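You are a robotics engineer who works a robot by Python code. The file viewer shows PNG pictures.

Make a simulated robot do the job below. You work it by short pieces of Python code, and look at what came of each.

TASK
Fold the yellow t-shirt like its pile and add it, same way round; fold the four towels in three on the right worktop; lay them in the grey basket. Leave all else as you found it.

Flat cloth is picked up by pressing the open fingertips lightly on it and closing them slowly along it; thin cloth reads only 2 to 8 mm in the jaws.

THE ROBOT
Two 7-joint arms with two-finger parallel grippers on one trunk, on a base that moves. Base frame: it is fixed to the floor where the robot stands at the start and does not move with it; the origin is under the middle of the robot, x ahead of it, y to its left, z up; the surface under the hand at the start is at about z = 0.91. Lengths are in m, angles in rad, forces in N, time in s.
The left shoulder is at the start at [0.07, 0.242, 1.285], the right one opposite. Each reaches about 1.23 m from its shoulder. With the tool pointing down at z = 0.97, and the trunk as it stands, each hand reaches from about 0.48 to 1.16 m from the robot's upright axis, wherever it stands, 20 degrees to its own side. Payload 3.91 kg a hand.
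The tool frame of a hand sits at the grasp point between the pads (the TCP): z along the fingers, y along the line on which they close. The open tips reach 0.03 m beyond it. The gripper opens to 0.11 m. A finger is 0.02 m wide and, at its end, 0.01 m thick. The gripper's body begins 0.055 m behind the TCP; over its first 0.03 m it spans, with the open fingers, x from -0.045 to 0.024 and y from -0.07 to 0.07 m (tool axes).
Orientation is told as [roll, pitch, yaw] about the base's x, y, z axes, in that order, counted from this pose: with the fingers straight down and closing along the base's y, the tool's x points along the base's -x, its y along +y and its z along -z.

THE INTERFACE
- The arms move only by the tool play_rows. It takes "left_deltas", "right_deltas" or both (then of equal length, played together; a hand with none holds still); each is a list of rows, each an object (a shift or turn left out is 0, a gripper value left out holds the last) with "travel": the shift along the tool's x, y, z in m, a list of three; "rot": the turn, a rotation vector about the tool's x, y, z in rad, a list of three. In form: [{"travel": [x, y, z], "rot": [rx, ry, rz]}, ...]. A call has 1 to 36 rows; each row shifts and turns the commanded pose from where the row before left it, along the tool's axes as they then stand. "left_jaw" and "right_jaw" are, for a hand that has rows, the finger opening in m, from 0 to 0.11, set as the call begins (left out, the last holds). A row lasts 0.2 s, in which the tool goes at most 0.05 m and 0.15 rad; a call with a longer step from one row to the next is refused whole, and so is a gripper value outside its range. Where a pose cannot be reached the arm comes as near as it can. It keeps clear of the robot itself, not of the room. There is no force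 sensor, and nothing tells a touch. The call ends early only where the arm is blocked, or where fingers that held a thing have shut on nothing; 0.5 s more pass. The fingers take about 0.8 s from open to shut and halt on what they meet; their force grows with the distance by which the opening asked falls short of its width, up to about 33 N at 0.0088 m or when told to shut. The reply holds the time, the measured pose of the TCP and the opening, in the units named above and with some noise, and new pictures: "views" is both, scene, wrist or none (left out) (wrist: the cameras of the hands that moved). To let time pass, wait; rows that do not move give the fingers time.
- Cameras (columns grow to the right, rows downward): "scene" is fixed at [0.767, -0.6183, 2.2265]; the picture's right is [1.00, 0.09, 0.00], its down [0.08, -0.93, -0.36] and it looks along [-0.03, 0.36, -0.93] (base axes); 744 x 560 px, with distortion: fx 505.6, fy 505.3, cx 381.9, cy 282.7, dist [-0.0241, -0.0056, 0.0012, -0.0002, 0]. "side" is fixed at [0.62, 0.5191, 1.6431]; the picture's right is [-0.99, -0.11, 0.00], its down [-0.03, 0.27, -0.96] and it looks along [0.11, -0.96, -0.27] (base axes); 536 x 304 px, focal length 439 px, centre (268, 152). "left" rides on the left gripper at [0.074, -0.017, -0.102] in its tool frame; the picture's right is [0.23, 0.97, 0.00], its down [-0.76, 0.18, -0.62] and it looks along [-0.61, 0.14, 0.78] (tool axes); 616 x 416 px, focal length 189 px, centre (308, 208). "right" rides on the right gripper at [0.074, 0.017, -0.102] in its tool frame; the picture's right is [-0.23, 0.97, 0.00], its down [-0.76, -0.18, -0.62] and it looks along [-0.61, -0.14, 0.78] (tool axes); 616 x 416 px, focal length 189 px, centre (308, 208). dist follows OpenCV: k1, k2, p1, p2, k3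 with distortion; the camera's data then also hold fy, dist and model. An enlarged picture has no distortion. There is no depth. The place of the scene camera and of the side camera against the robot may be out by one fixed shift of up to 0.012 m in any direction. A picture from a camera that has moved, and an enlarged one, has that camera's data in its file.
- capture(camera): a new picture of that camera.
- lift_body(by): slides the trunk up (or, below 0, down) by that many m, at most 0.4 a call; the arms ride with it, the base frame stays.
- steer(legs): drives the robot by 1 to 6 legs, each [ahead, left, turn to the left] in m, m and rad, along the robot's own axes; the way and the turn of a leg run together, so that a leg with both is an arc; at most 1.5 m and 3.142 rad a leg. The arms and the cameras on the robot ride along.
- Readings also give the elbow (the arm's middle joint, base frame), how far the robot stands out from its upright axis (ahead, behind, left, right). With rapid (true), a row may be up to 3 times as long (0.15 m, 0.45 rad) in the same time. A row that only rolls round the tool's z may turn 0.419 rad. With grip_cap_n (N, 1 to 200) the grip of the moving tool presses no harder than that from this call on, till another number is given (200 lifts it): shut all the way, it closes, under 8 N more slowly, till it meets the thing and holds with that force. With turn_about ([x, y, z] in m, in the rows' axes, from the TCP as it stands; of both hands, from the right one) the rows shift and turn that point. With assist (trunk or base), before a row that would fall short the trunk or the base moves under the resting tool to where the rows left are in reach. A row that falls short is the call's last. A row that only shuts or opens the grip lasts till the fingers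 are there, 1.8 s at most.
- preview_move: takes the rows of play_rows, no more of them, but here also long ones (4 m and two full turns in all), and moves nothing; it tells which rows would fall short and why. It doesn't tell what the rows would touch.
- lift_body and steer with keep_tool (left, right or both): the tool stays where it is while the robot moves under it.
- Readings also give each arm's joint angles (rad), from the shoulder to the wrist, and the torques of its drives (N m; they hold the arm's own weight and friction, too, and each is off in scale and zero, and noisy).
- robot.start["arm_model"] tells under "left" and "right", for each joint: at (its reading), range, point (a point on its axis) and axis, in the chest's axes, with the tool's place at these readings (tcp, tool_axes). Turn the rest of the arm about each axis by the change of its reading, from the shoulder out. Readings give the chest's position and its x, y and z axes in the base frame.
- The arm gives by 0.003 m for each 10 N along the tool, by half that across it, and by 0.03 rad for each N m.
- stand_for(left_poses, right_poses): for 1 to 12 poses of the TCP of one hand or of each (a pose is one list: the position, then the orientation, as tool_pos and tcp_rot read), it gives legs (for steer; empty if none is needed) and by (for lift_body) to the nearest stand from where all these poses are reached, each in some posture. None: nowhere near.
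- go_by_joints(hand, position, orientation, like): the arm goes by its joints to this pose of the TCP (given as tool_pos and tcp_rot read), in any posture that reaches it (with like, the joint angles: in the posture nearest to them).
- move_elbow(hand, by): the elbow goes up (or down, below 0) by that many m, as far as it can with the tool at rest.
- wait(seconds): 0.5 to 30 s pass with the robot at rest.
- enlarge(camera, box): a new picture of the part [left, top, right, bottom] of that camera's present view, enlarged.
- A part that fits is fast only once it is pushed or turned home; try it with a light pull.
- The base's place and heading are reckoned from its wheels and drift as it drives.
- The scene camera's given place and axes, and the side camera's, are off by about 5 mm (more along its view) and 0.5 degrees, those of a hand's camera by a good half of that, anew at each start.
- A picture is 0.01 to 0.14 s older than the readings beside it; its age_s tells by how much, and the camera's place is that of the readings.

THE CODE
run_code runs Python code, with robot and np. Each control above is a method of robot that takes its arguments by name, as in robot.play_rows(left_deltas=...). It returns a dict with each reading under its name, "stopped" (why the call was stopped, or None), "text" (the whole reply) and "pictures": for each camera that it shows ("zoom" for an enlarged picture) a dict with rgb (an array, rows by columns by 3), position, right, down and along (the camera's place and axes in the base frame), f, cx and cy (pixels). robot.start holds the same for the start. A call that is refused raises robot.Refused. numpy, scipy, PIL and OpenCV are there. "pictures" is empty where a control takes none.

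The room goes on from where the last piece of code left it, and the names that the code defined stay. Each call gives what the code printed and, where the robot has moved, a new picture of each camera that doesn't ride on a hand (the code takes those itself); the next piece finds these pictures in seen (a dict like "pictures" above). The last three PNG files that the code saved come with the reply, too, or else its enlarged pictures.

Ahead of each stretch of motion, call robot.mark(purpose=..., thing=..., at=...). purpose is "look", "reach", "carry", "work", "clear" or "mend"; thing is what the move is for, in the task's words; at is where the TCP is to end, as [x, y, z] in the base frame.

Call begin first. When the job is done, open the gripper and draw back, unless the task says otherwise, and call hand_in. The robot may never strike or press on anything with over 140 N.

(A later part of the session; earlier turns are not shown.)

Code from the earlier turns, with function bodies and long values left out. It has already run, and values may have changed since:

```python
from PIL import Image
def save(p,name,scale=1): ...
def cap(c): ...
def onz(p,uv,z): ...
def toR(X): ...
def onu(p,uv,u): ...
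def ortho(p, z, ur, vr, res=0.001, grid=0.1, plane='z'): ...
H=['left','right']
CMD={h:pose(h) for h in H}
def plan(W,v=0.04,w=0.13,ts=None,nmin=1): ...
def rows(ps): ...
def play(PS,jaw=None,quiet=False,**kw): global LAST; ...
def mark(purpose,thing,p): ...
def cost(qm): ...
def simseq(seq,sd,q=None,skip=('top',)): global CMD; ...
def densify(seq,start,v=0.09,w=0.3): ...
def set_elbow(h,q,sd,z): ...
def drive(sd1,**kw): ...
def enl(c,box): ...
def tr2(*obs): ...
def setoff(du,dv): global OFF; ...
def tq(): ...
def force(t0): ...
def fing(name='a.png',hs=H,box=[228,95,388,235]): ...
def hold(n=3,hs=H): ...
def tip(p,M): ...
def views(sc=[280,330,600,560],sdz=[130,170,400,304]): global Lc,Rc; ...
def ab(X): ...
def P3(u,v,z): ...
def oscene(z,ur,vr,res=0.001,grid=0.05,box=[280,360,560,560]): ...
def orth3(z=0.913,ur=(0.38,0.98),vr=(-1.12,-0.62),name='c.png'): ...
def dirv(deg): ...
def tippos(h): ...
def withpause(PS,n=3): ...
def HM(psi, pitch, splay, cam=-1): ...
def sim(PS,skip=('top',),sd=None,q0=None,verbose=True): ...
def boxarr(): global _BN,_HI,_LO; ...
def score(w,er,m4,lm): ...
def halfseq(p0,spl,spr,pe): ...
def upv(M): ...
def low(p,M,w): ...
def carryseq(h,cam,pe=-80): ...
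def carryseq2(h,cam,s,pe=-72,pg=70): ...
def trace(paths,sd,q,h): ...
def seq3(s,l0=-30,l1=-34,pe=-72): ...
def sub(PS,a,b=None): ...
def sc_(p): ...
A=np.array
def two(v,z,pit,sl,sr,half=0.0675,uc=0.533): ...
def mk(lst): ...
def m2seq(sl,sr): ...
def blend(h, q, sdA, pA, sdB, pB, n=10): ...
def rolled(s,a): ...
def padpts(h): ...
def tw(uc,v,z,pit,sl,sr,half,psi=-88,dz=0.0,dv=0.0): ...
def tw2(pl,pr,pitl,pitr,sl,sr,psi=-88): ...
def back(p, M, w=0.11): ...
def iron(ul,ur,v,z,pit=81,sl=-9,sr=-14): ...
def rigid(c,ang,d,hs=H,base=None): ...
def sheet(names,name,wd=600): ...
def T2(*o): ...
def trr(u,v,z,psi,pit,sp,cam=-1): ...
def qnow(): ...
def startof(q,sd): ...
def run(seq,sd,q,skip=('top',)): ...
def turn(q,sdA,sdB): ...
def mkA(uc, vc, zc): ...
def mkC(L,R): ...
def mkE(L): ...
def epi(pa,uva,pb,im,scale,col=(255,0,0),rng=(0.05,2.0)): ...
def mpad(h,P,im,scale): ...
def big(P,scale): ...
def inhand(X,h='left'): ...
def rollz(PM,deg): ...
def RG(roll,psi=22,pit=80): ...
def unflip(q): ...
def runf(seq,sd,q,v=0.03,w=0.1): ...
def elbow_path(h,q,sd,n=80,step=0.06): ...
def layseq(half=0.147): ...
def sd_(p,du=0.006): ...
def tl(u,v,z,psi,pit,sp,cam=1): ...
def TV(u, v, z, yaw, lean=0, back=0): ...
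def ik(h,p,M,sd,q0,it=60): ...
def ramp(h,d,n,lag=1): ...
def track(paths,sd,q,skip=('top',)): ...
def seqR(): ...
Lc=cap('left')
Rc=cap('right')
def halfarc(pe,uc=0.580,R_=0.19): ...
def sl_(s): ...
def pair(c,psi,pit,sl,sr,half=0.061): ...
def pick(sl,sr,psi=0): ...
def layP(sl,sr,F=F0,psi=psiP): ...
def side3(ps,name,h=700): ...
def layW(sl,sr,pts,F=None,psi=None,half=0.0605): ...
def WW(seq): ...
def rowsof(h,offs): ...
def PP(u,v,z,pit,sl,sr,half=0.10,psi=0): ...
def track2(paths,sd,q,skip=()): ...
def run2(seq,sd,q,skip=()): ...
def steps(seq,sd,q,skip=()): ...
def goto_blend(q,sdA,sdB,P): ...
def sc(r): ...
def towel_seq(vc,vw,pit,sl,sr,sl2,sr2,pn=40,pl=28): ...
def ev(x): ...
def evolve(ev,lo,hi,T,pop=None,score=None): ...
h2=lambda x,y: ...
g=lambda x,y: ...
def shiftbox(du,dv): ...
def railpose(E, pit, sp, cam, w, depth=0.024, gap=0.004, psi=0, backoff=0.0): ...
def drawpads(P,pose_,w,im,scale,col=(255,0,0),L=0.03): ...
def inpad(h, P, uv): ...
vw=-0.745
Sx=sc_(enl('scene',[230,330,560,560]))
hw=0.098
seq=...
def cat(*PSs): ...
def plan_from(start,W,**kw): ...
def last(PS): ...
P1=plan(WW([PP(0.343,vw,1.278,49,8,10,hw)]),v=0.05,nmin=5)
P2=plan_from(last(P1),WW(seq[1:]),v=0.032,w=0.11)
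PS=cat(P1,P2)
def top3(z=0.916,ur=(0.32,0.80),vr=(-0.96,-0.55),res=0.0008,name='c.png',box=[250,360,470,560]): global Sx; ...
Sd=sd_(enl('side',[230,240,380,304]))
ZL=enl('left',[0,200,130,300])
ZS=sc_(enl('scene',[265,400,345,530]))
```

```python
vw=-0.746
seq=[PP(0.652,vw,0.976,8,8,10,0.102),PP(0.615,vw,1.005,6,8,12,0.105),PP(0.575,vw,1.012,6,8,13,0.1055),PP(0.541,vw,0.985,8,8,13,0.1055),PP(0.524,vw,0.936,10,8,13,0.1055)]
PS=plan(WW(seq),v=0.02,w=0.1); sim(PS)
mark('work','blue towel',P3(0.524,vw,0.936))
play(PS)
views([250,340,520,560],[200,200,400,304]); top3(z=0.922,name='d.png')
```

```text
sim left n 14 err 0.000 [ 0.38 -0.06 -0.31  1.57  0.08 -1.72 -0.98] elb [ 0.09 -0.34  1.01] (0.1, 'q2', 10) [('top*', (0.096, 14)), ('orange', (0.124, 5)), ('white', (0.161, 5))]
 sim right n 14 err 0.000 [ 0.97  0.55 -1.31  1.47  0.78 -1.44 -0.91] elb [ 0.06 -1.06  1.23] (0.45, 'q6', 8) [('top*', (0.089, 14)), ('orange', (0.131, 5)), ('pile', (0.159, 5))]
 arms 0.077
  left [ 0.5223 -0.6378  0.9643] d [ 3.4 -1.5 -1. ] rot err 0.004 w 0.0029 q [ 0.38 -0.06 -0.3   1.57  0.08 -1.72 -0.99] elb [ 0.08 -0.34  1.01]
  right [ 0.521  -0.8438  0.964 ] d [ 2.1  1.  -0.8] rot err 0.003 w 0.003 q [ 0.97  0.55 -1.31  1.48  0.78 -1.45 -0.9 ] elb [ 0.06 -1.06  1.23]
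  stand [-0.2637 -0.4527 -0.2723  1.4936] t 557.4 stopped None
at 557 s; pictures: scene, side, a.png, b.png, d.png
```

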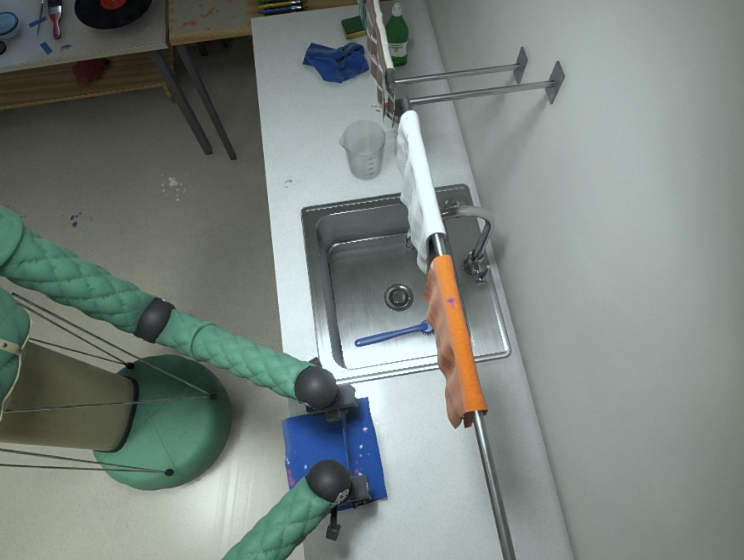

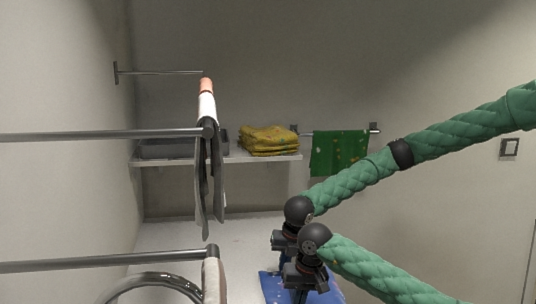

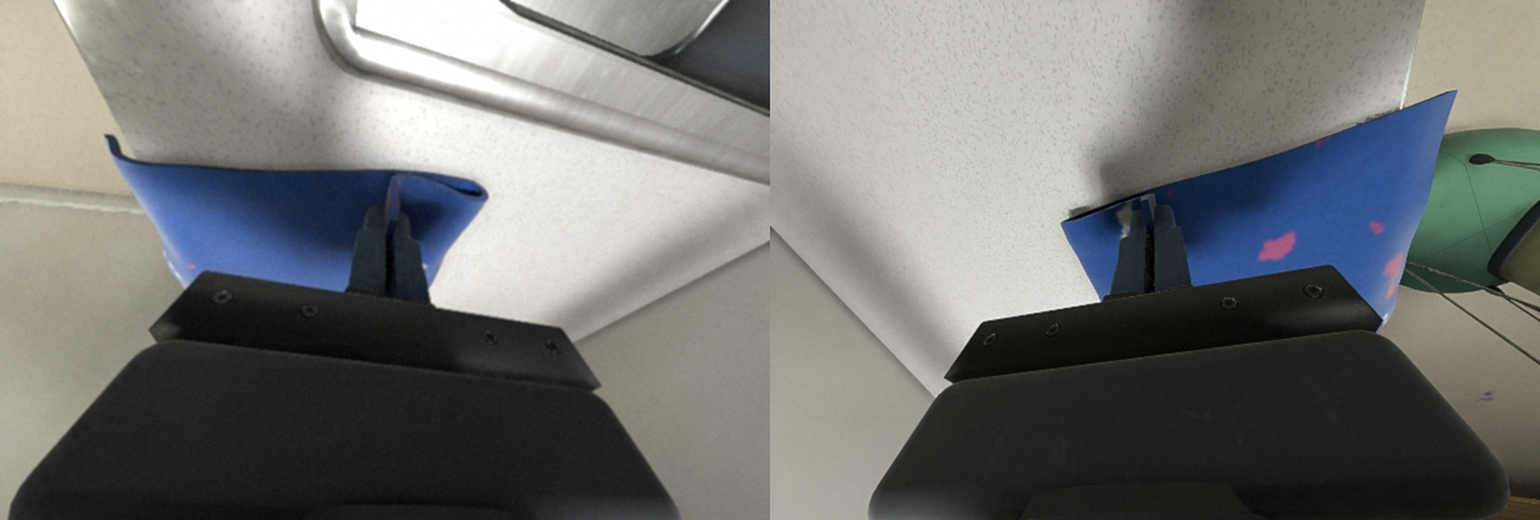

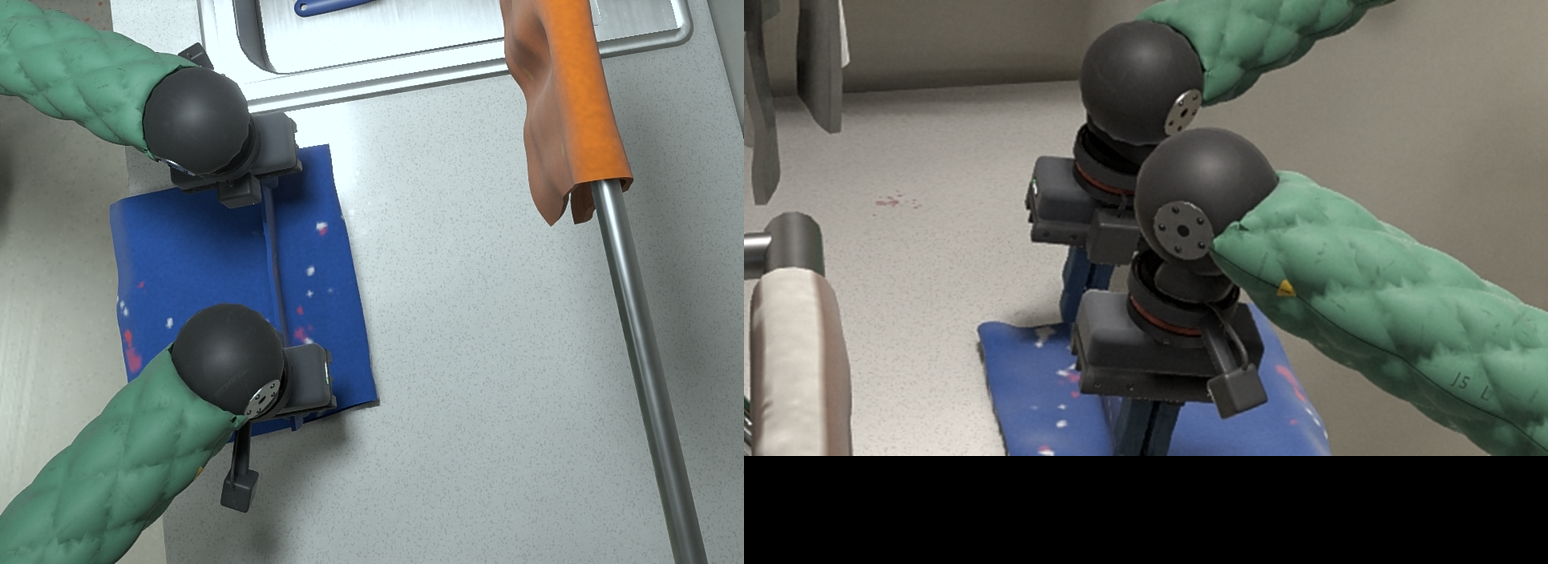

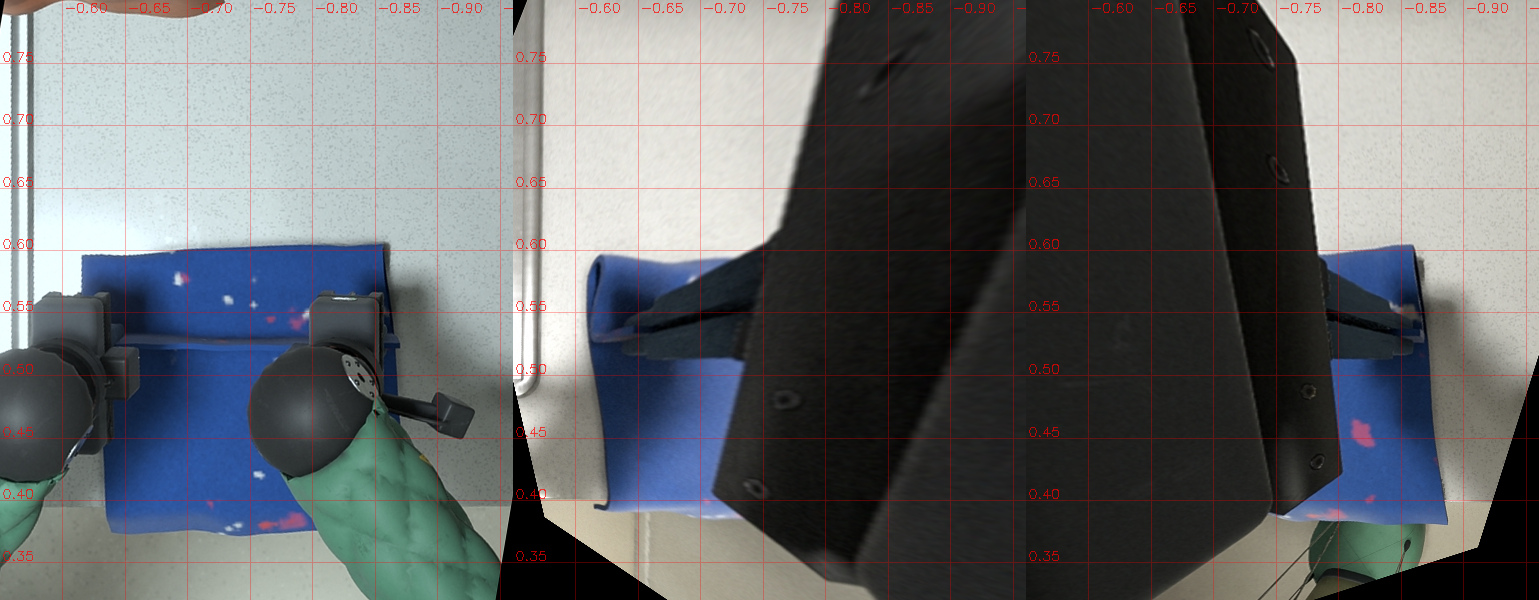

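```python
ZLo=enl('left',[50,70,200,190]); ZRo=enl('right',[450,40,600,160])
def LP(u,v,z,pit,sp,cam,w,psi=0): return low(P3(u,v,z),HM(psi,pit,sp,cam),w)
def LPP(u,vl,vr,z,pit,sl,sr,w): return {'left':LP(u,vl,z,pit,sl,1,w),'right':LP(u,vr,z,pit,sr,-1,w)}
seq=[PP(0.515,vw,0.948,10,8,13,0.1055),PP(0.49,vw-0.002,0.975,18,8,11,0.104),PP(0.42,vw-0.006,0.975,42,8,5,0.101),LPP(0.352,-0.658,-0.855,0.90,62,8,0,0.07),LPP(0.356,-0.658,-0.855,0.872,68,8,0,0.07)]
PS=withpause(plan(WW(seq),v=0.03,w=0.12),3); sim(PS)
mark('reach','blue towel',P3(0.385,-0.756,0.915))
play(PS,jaw=0.07)
views([250,340,520,560],[200,200,400,304])
```

```text
sim left n 14 err 0.000 [-0.04  0.09 -0.7   1.81 -0.95 -0.97 -0.42] elb [-0.11 -0.21  0.95] (0.1, 'q2', 4) [('top*', (0.096, 3)), ('orange', (0.251, 0)), ('white', (0.274, 3))]
 sim right n 14 err 0.000 [ 0.32  0.87 -1.05  1.88 -0.57 -0.62 -0.07] elb [-0.23 -1.12  1.15] (0.52, 'q4', 11) [('top*', (0.089, 3)), ('grail', (0.134, 7)), ('green', (0.152, 6))]
 arms 0.080
  left [ 0.3445 -0.6548  0.9138] d [ 2.9 -1.  -1.8] rot err 0.005 w 0.0703 q [-0.04  0.09 -0.69  1.8  -0.94 -0.95 -0.42] elb [-0.12 -0.21  0.95]
  right [ 0.3429 -0.8536  0.9148] d [ 1.6  1.4 -0.9] rot err 0.006 w 0.0701 q [ 0.33  0.86 -1.06  1.88 -0.56 -0.62 -0.08] elb [-0.23 -1.12  1.15]
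  stand [-0.2636 -0.4527 -0.2723  1.495 ] t 561.3 stopped None
at 561 s; pictures: scene, side, a.png, b.png
```

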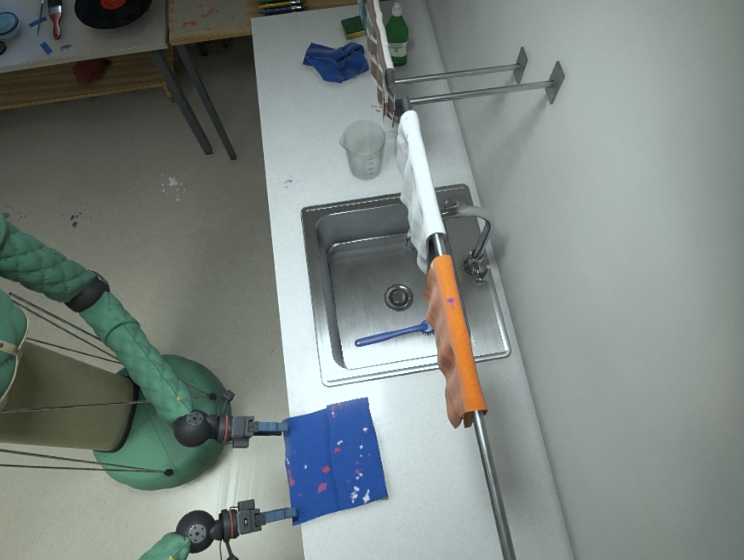

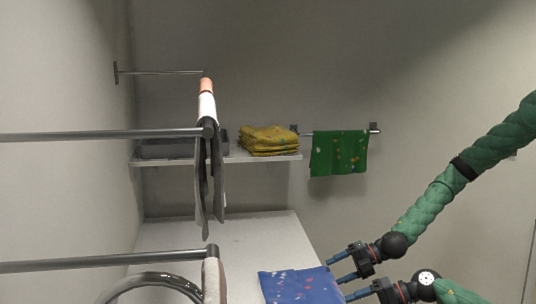

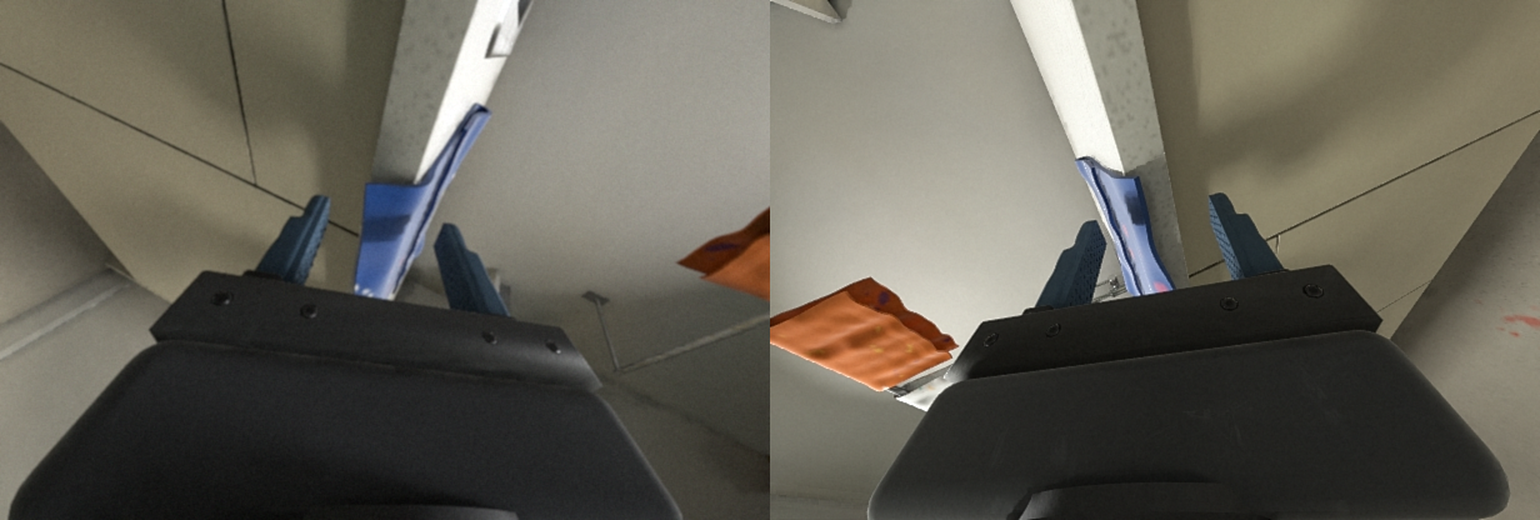

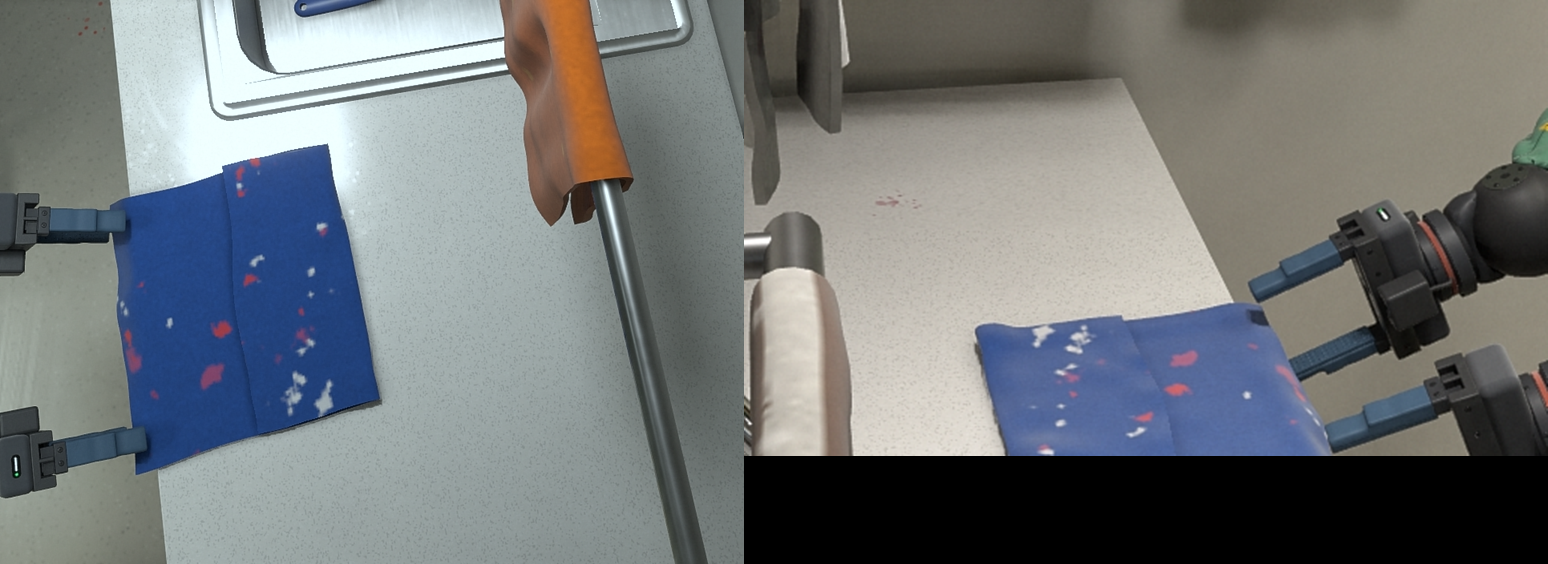

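```python
ZL=enl('left',[230,70,420,250]); ZR=enl('right',[220,100,390,250])
Image.fromarray(np.vstack([np.hstack([big(ZL,1.25),big(ZR,1.25)]),np.hstack([big(ZLo,1.25),big(ZRo,1.25)])])).save('a.png')
Sx=sc_(enl('scene',[250,370,420,560]))
Image.fromarray(ortho(Sx,0.92,(0.33,0.66),(-0.93,-0.57),0.0005,0.05)).save('b.png')
```

```text
at 561 s; pictures: a.png, b.png
```

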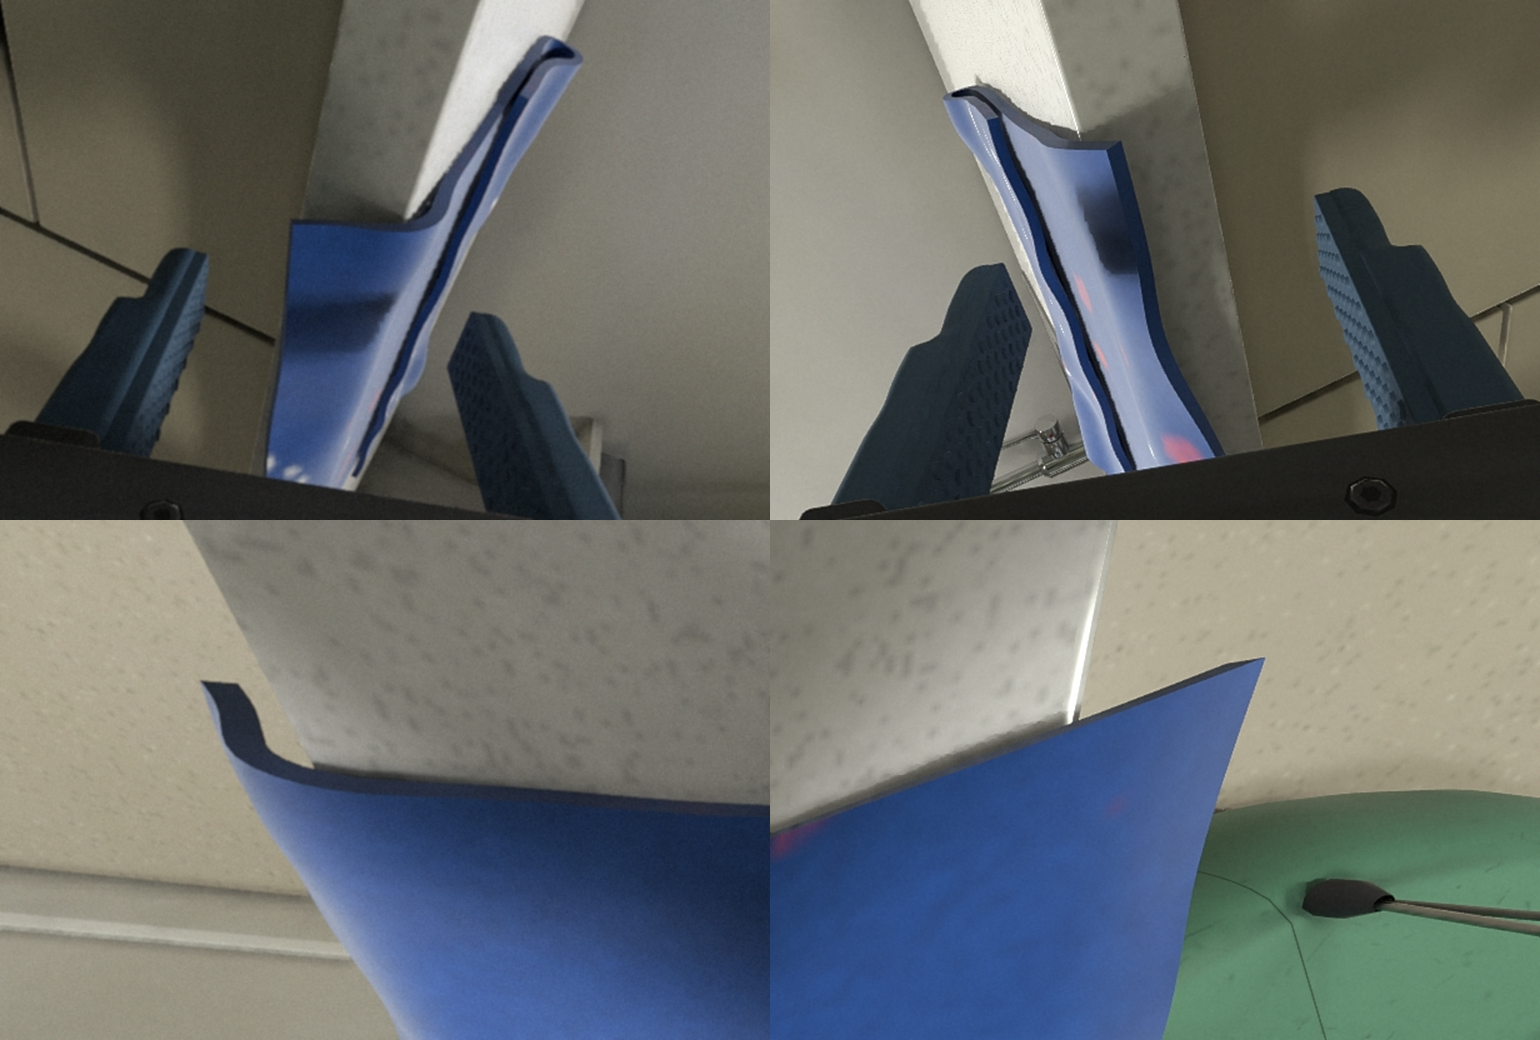

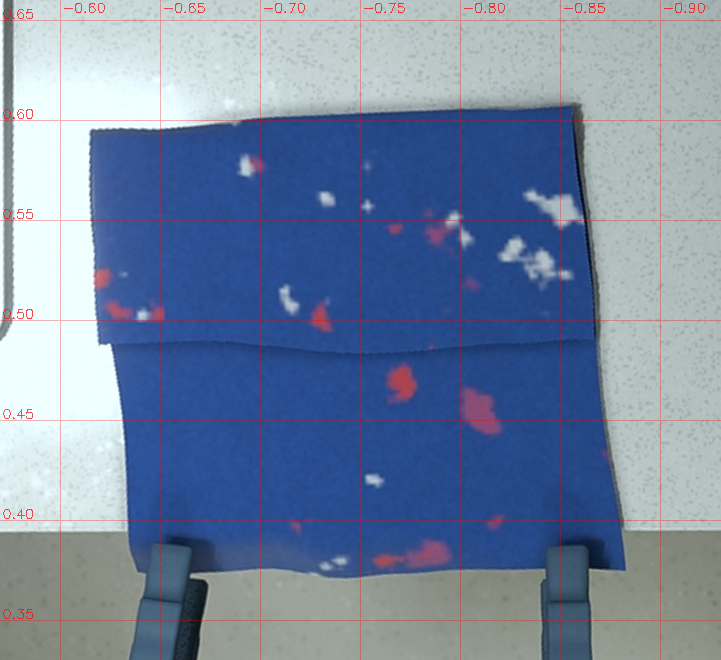

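```python
print('BL outer',T2((ZL,g(294,224)),(ZLo,g(202,162))),'inner',T2((ZL,g(290,220)),(ZLo,g(238,164))))
print('BR outer',T2((ZR,g(1107-770,149)),(ZRo,g(1264-770,138))),'inner',T2((ZR,g(1120-770,142)),(ZRo,g(1232-770,143))))
print('edge L',toR(onz(ZLo,g(313,245),0.9108)),toR(onz(ZL,g(407,215),0.9108)),'edge R',toR(onz(ZRo,g(1078-770,200),0.9108)),toR(onz(ZR,g(1078-770,135),0.9108)))
print('edge lower', onu(ZL,g(305,215),0.392), onu(ZR,g(1200-770,100),0.392))
```

```text
BL outer (array([ 0.366, -0.633,  0.886]), array([0.0005, 0.0005])) inner (array([ 0.369, -0.634,  0.884]), array([0.0007, 0.0007]))
BR outer (array([ 0.371, -0.886,  0.909]), array([0.0002, 0.0002])) inner (array([ 0.373, -0.886,  0.906]), array([0.0003, 0.0003]))
edge L [ 0.3928 -0.6308  0.9108] [ 0.3718 -0.6234  0.9108] edge R [ 0.3926 -0.8841  0.9108] [ 0.388  -0.8856  0.9108]
edge lower [ 0.392  -0.6454  0.8792] [ 0.392  -0.8822  0.8797]
at 561 s; pictures: none, as the robot has not moved
```

```python
def lowpath(pts,v,pit,sp,cam):
    return [LP(u,v,z,pit,sp,cam,w) for u,z,w in pts]
w0=0.05
W={'left':lowpath([(0.378,0.868,w0),(0.386,0.876,w0),(0.383,0.893,w0),(0.376,0.904,w0)],-0.654,68,6,1),
   'right':lowpath([(0.374,0.878,w0),(0.384,0.888,w0),(0.386,0.897,w0),(0.386,0.902,w0)],-0.866,68,0,-1)}
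PS=plan(W,v=0.012,w=0.1); sim(PS)
play(PS,jaw=w0)
La=enl('left',[230,100,400,260]); Ra=enl('right',[230,100,400,260])
Image.fromarray(np.hstack([big(La,1.25),big(Ra,1.25)])).save('a.png')
```

```text
sim left n 7 err 0.000 [-0.03  0.07 -0.68  1.83 -0.93 -1.   -0.47] elb [-0.1  -0.22  0.95] (0.24, 'q2', 6) [('top*', (0.078, 4)), ('tap', (0.473, 4)), ('shelf', (0.479, 7))]
 sim right n 7 err 0.000 [ 0.39  0.88 -1.06  1.87 -0.49 -0.61 -0.11] elb [-0.21 -1.13  1.16] (0.63, 'q4', 0) [('top*', (0.084, 4)), ('wallR', (0.182, 7)), ('grail', (0.252, 7))]
 arms 0.098
  left [ 0.3606 -0.6514  0.9367] d [ 2.9 -0.6 -1.7] rot err 0.006 w 0.0503 q [-0.02  0.08 -0.67  1.83 -0.92 -0.99 -0.47] elb [-0.11 -0.22  0.95]
  right [ 0.3695 -0.8647  0.9361] d [ 1.9  1.3 -0.3] rot err 0.007 w 0.0499 q [ 0.39  0.87 -1.06  1.87 -0.48 -0.63 -0.13] elb [-0.21 -1.12  1.16]
  stand [-0.2636 -0.4527 -0.2723  1.4949] t 563.1 stopped None
at 563 s; pictures: scene, side, a.png
```

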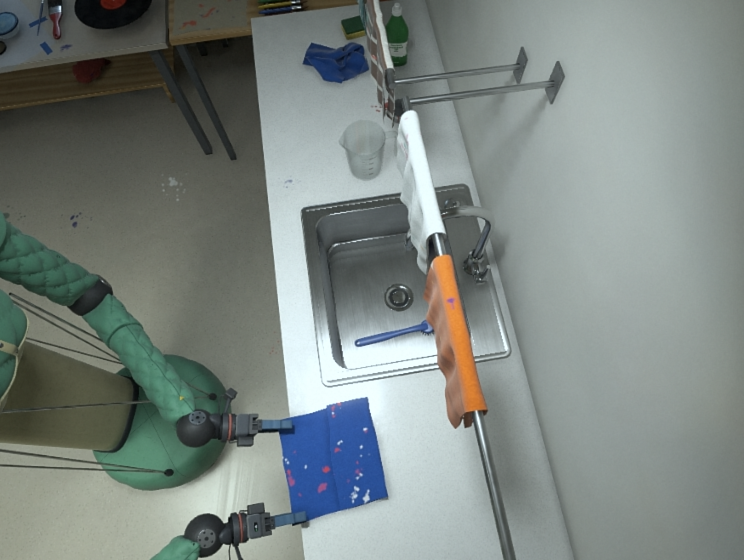

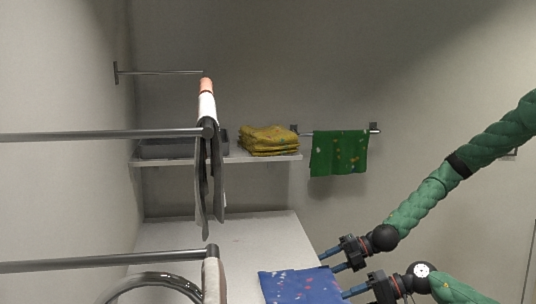

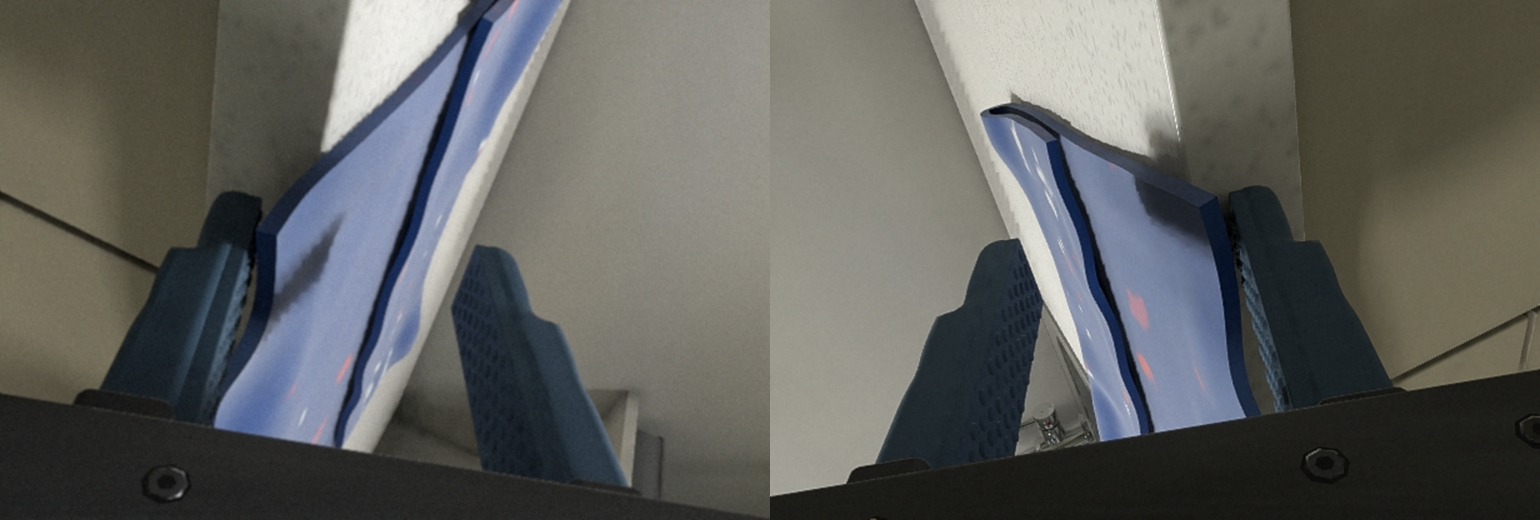

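```python
PS={h:ramp(h,(-0.005,0,-0.006),4) for h in H}
play(PS,jaw=0.0,grip_cap_n=25); 
for h in H: print(h,tippos(h))
Lb=enl('left',[230,100,400,260]); Rb=enl('right',[230,100,400,260])
Image.fromarray(np.hstack([big(Lb,1.25),big(Rb,1.25)])).save('a.png')
def P2h(u,z,pit,vl,vr,sl,sr,du=0.007): return {'left':tl(u-du,vl,z,0,pit,sl),'right':trr(u+du,vr,z,0,pit,sr)}
seq=[P2h(0.402,0.962,58,-0.653,-0.865,6,0,0.006),P2h(0.432,0.995,44,-0.650,-0.861,6,0),P2h(0.472,1.012,27,-0.646,-0.856,6,1),P2h(0.515,1.004,10,-0.642,-0.851,6,2),P2h(0.548,0.974,-2,-0.639,-0.847,6,3),P2h(0.562,0.944,-7,-0.637,-0.845,6,3)]
PSf=plan(WW(seq),v=0.025,w=0.12); sim(PSf); print(robot.preview_move(**{h+'_deltas':rows(PSf[h]) for h in H})['text'])
```

```text
left [ 0.356  -0.6514  0.9308] d [ 3.3 -0.5 -1.6] rot err 0.003 w 0.0032 q [-0.03  0.08 -0.67  1.82 -0.93 -0.99 -0.46] elb [-0.11 -0.22  0.95]
  right [ 0.3665 -0.865   0.9322] d [3.9 1.  1.8] rot err 0.011 w 0.0029 q [ 0.37  0.86 -1.05  1.87 -0.51 -0.61 -0.11] elb [-0.22 -1.12  1.15]
  stand [-0.2636 -0.4527 -0.2723  1.4951] t 566.1 stopped None
left [ 0.3804 -0.654   0.9212]
right [ 0.3904 -0.866   0.9192]
 sim left n 16 err 0.000 [ 0.53 -0.14 -0.15  1.33  0.1  -1.93 -1.06] elb [ 0.14 -0.4   1.05] (0.02, 'q2', 12) [('top*', (0.099, 0)), ('orange', (0.175, 15)), ('white', (0.207, 15))]
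 sim right n 16 err 0.000 [ 1.12  0.42 -1.41  1.13  1.21 -1.5  -1.13] elb [ 0.14 -1.01  1.28] (0.51, 'q6', 16) [('top*', (0.09, 0)), ('grail', (0.111, 9)), ('green', (0.128, 10))]
 arms 0.097
every row is in reach
at 566 s; pictures: scene, side, a.png
```

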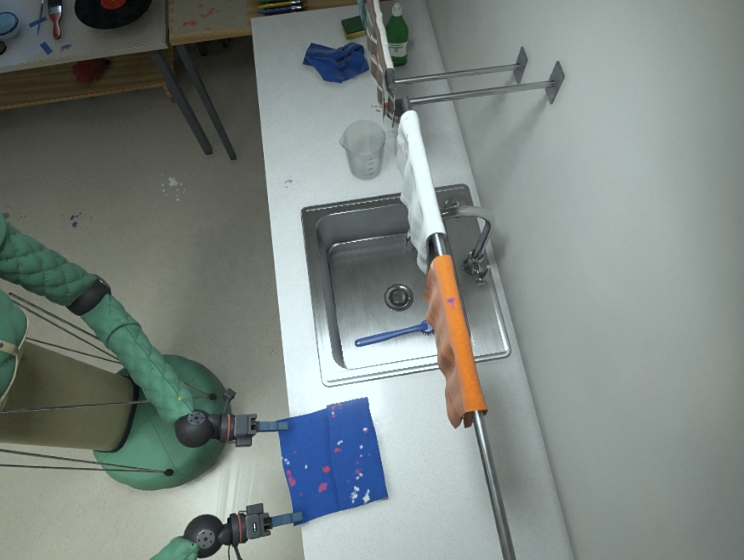

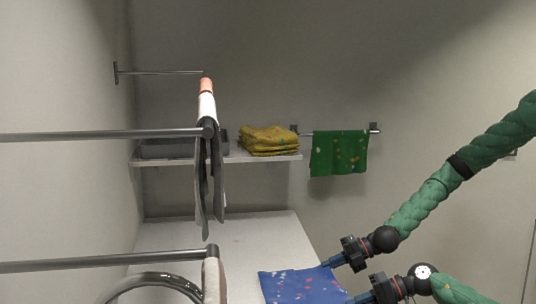

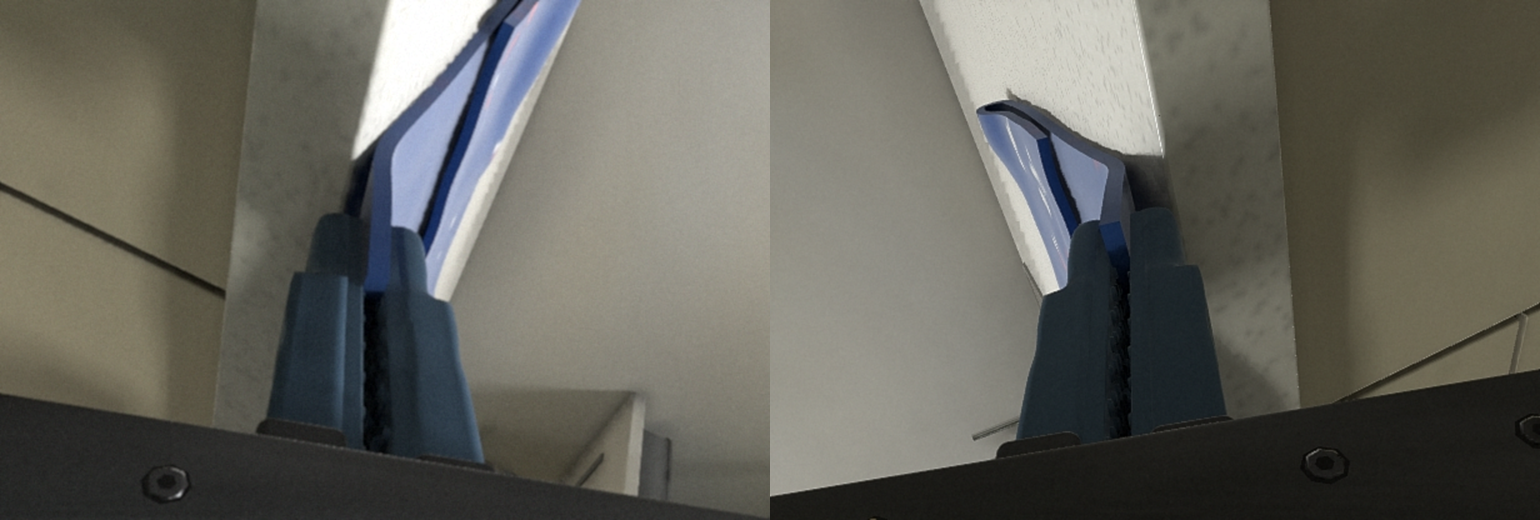

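```python
cl=inpad('left',Lb,g(378,288)); cr=inpad('right',Rb,g(1112-770,223)); print(cl,cr)
dl=-cl[2]; dr=-cr[2]
ul=0.592-dl-0.012; ur_=0.603-dr-0.012; print(ul,ur_)
du=(ur_-ul)/2; um=(ul+ur_)/2
seq=[P2h(0.402,0.962,58,-0.653,-0.865,6,0,0.006),P2h(0.432,0.995,44,-0.650,-0.861,6,0),P2h(0.472,1.010,27,-0.646,-0.856,6,1,du),P2h(um-0.046,1.002,10,-0.642,-0.851,6,2,du),P2h(um-0.014,0.974,-2,-0.639,-0.847,6,3,du),P2h(um,0.944,-7,-0.637,-0.845,6,3,du)]
PSf=plan(WW(seq),v=0.025,w=0.12)
mark('work','blue towel',P3(um,-0.741,0.944))
play(PSf)
views([250,340,520,560],[200,200,400,304]); top3(z=0.928,name='d.png',ur=(0.38,0.70))
```

```text
[ 0.008 -0.    -0.024] [ 0.022 -0.    -0.021]
0.5559999999999999 0.57
  left [ 0.5625 -0.6352  0.9724] d [ 2.9 -1.4 -1.2] rot err 0.009 w 0.0029 q [ 0.52 -0.14 -0.15  1.35  0.1  -1.93 -1.07] elb [ 0.14 -0.4   1.05]
  right [ 0.5751 -0.8421  0.9736] d [ 1.4  1.4 -0.1] rot err 0.007 w 0.0029 q [ 1.12  0.43 -1.4   1.15  1.2  -1.51 -1.12] elb [ 0.13 -1.01  1.28]
  stand [-0.2637 -0.4527 -0.2723  1.4942] t 569.6 stopped None
at 570 s; pictures: scene, side, a.png, b.png, d.png
```

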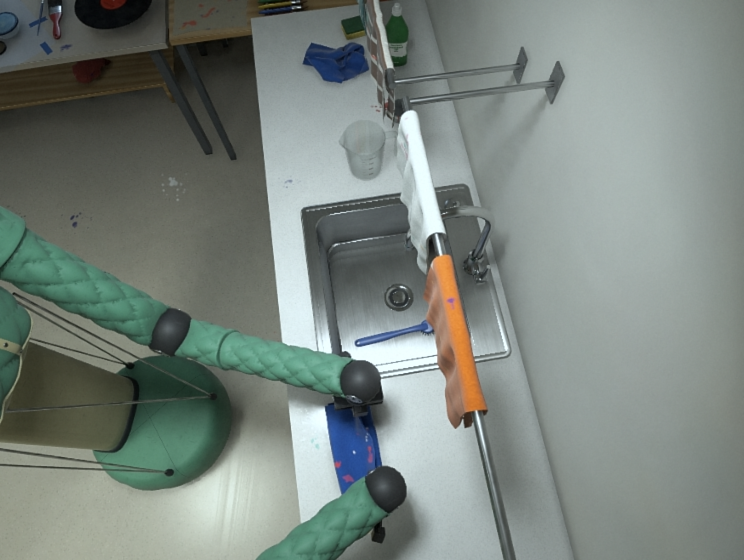

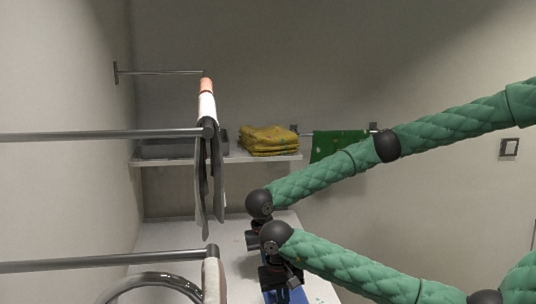

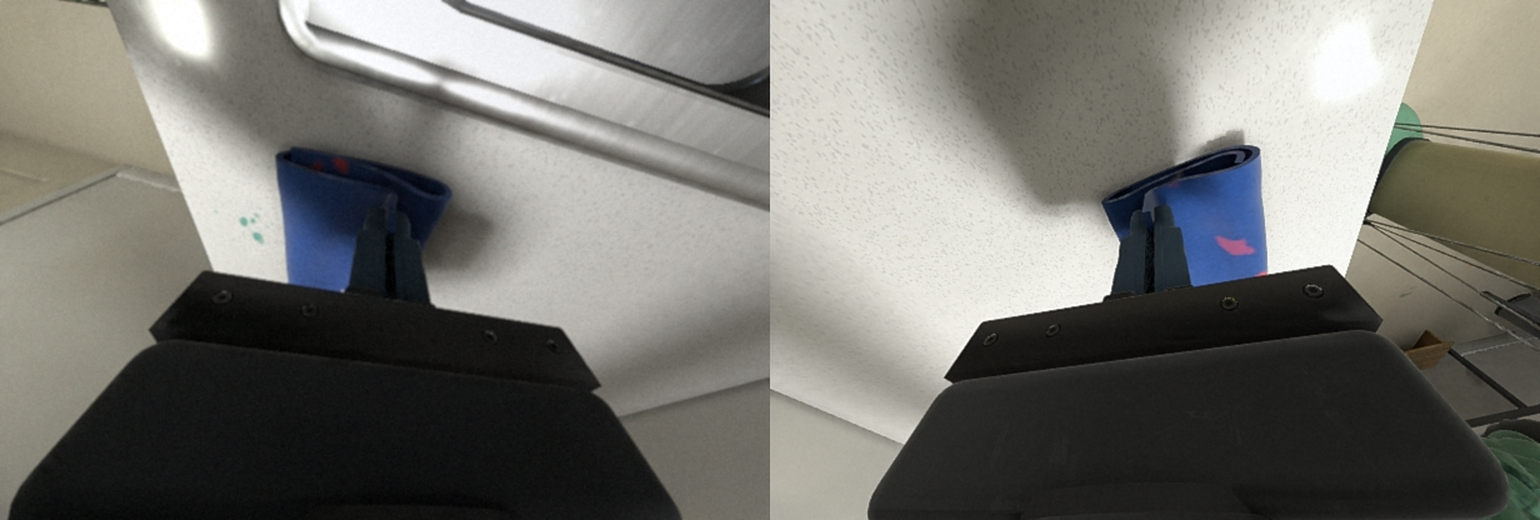

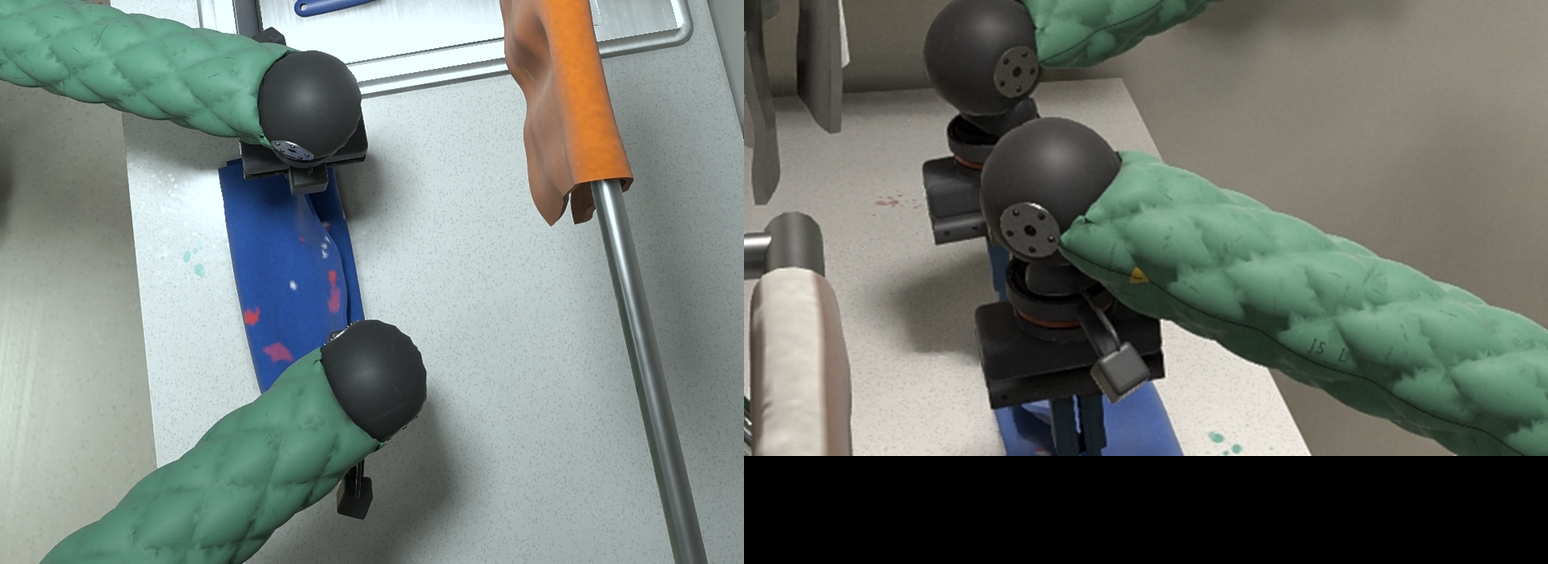

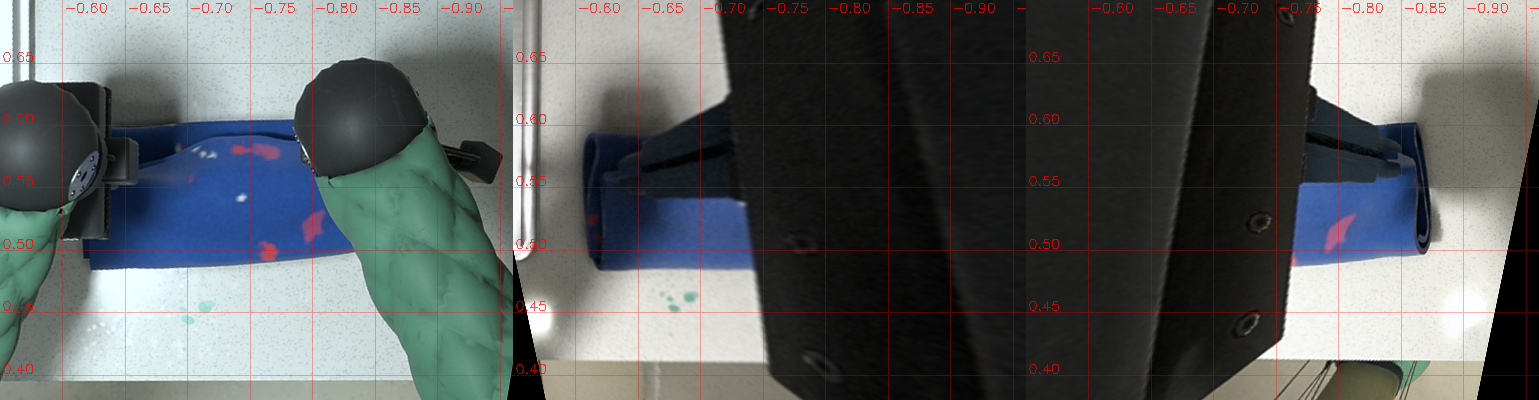

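```python
ZL=enl('left',[210,100,380,200]); ZR=enl('right',[255,100,405,200])
save(ZL,'a.png',1.5); save(ZR,'b.png',1.5)
```

```text
at 570 s; pictures: a.png, b.png
```

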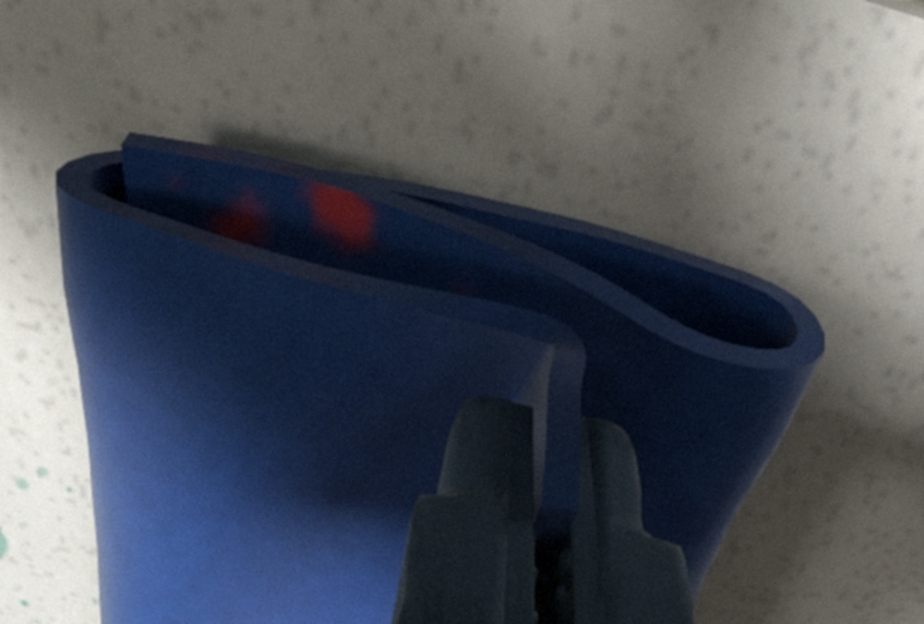

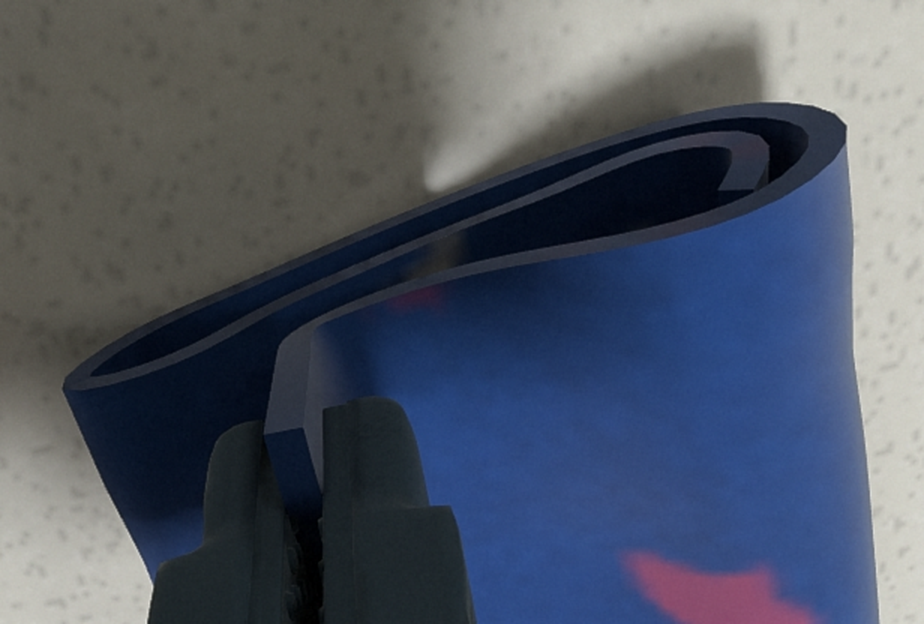

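```python
def shifted(P,d): return (P[0]+A(d),P[1])
st=dict(CMD)
P1={'left':[st['left']]+[shifted(st['left'],(-0.003*s,0,0.002*np.sin(np.pi*s))) for s in (0.4,0.8,1.0)],
    'right':[st['right']]+[shifted(st['right'],(-0.012*s,0,0.004*np.sin(np.pi*s))) for s in (0.4,0.8,1.0)]}
play(P1,quiet=True)
def NP(u,v,z,pit,sp,cam,w):
    # pose with the near finger's inner tip edge at (u,v,z)
    M=HM(0,pit,sp,cam); y=M[:,1]*np.sign(M[0,1]); return tip(P3(u,v,z)+y*w/2,M)
wP=0.085
a={'left':NP(0.528,-0.640,0.948,-3,5,1,wP),'right':NP(0.535,-0.842,0.948,-3,3,-1,wP)}
b={'left':NP(0.537,-0.644,0.9275,0,3,1,wP),'right':NP(0.545,-0.838,0.9275,0,2,-1,wP)}
PS=withpause(plan(WW([a,b]),v=0.01,w=0.1),2); sim(PS)
mark('work','blue towel',P3(0.583,-0.741,0.9275))
play(PS,jaw=wP)
ZL=enl('left',[190,100,400,240]); ZR=enl('right',[225,100,435,240])
Image.fromarray(np.hstack([big(ZL,1.25),big(ZR,1.25)])).save('a.png')
Lc=cap('left');Rc=cap('right'); top3(z=0.928,name='d.png',ur=(0.38,0.70))
```

```text
sim left n 9 err 0.000 [ 0.54 -0.13 -0.2   1.29  0.04 -1.81 -1.05] elb [ 0.15 -0.39  1.05] (0.02, 'q2', 0) [('top*', (0.099, 9)), ('orange', (0.175, 5)), ('white', (0.209, 4))]
 sim right n 9 err 0.000 [ 1.09  0.42 -1.38  1.14  1.14 -1.38 -1.12] elb [ 0.13 -1.01  1.26] (0.5, 'q6', 2) [('top*', (0.099, 9)), ('pile', (0.145, 3)), ('shelf', (0.15, 3))]
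 arms 0.077
  left [ 0.583  -0.6434  0.9568] d [ 3.5 -1.  -0.7] rot err 0.003 w 0.0855 q [ 0.53 -0.12 -0.2   1.31  0.04 -1.82 -1.05] elb [ 0.14 -0.39  1.05]
  right [ 0.59   -0.8361  0.9567] d [ 2.5  0.9 -0.8] rot err 0.004 w 0.0851 q [ 1.1   0.43 -1.4   1.16  1.14 -1.39 -1.1 ] elb [ 0.13 -1.01  1.27]
  stand [-0.2636 -0.4527 -0.2723  1.494 ] t 573.8 stopped None
at 574 s; pictures: scene, side, a.png, d.png
```

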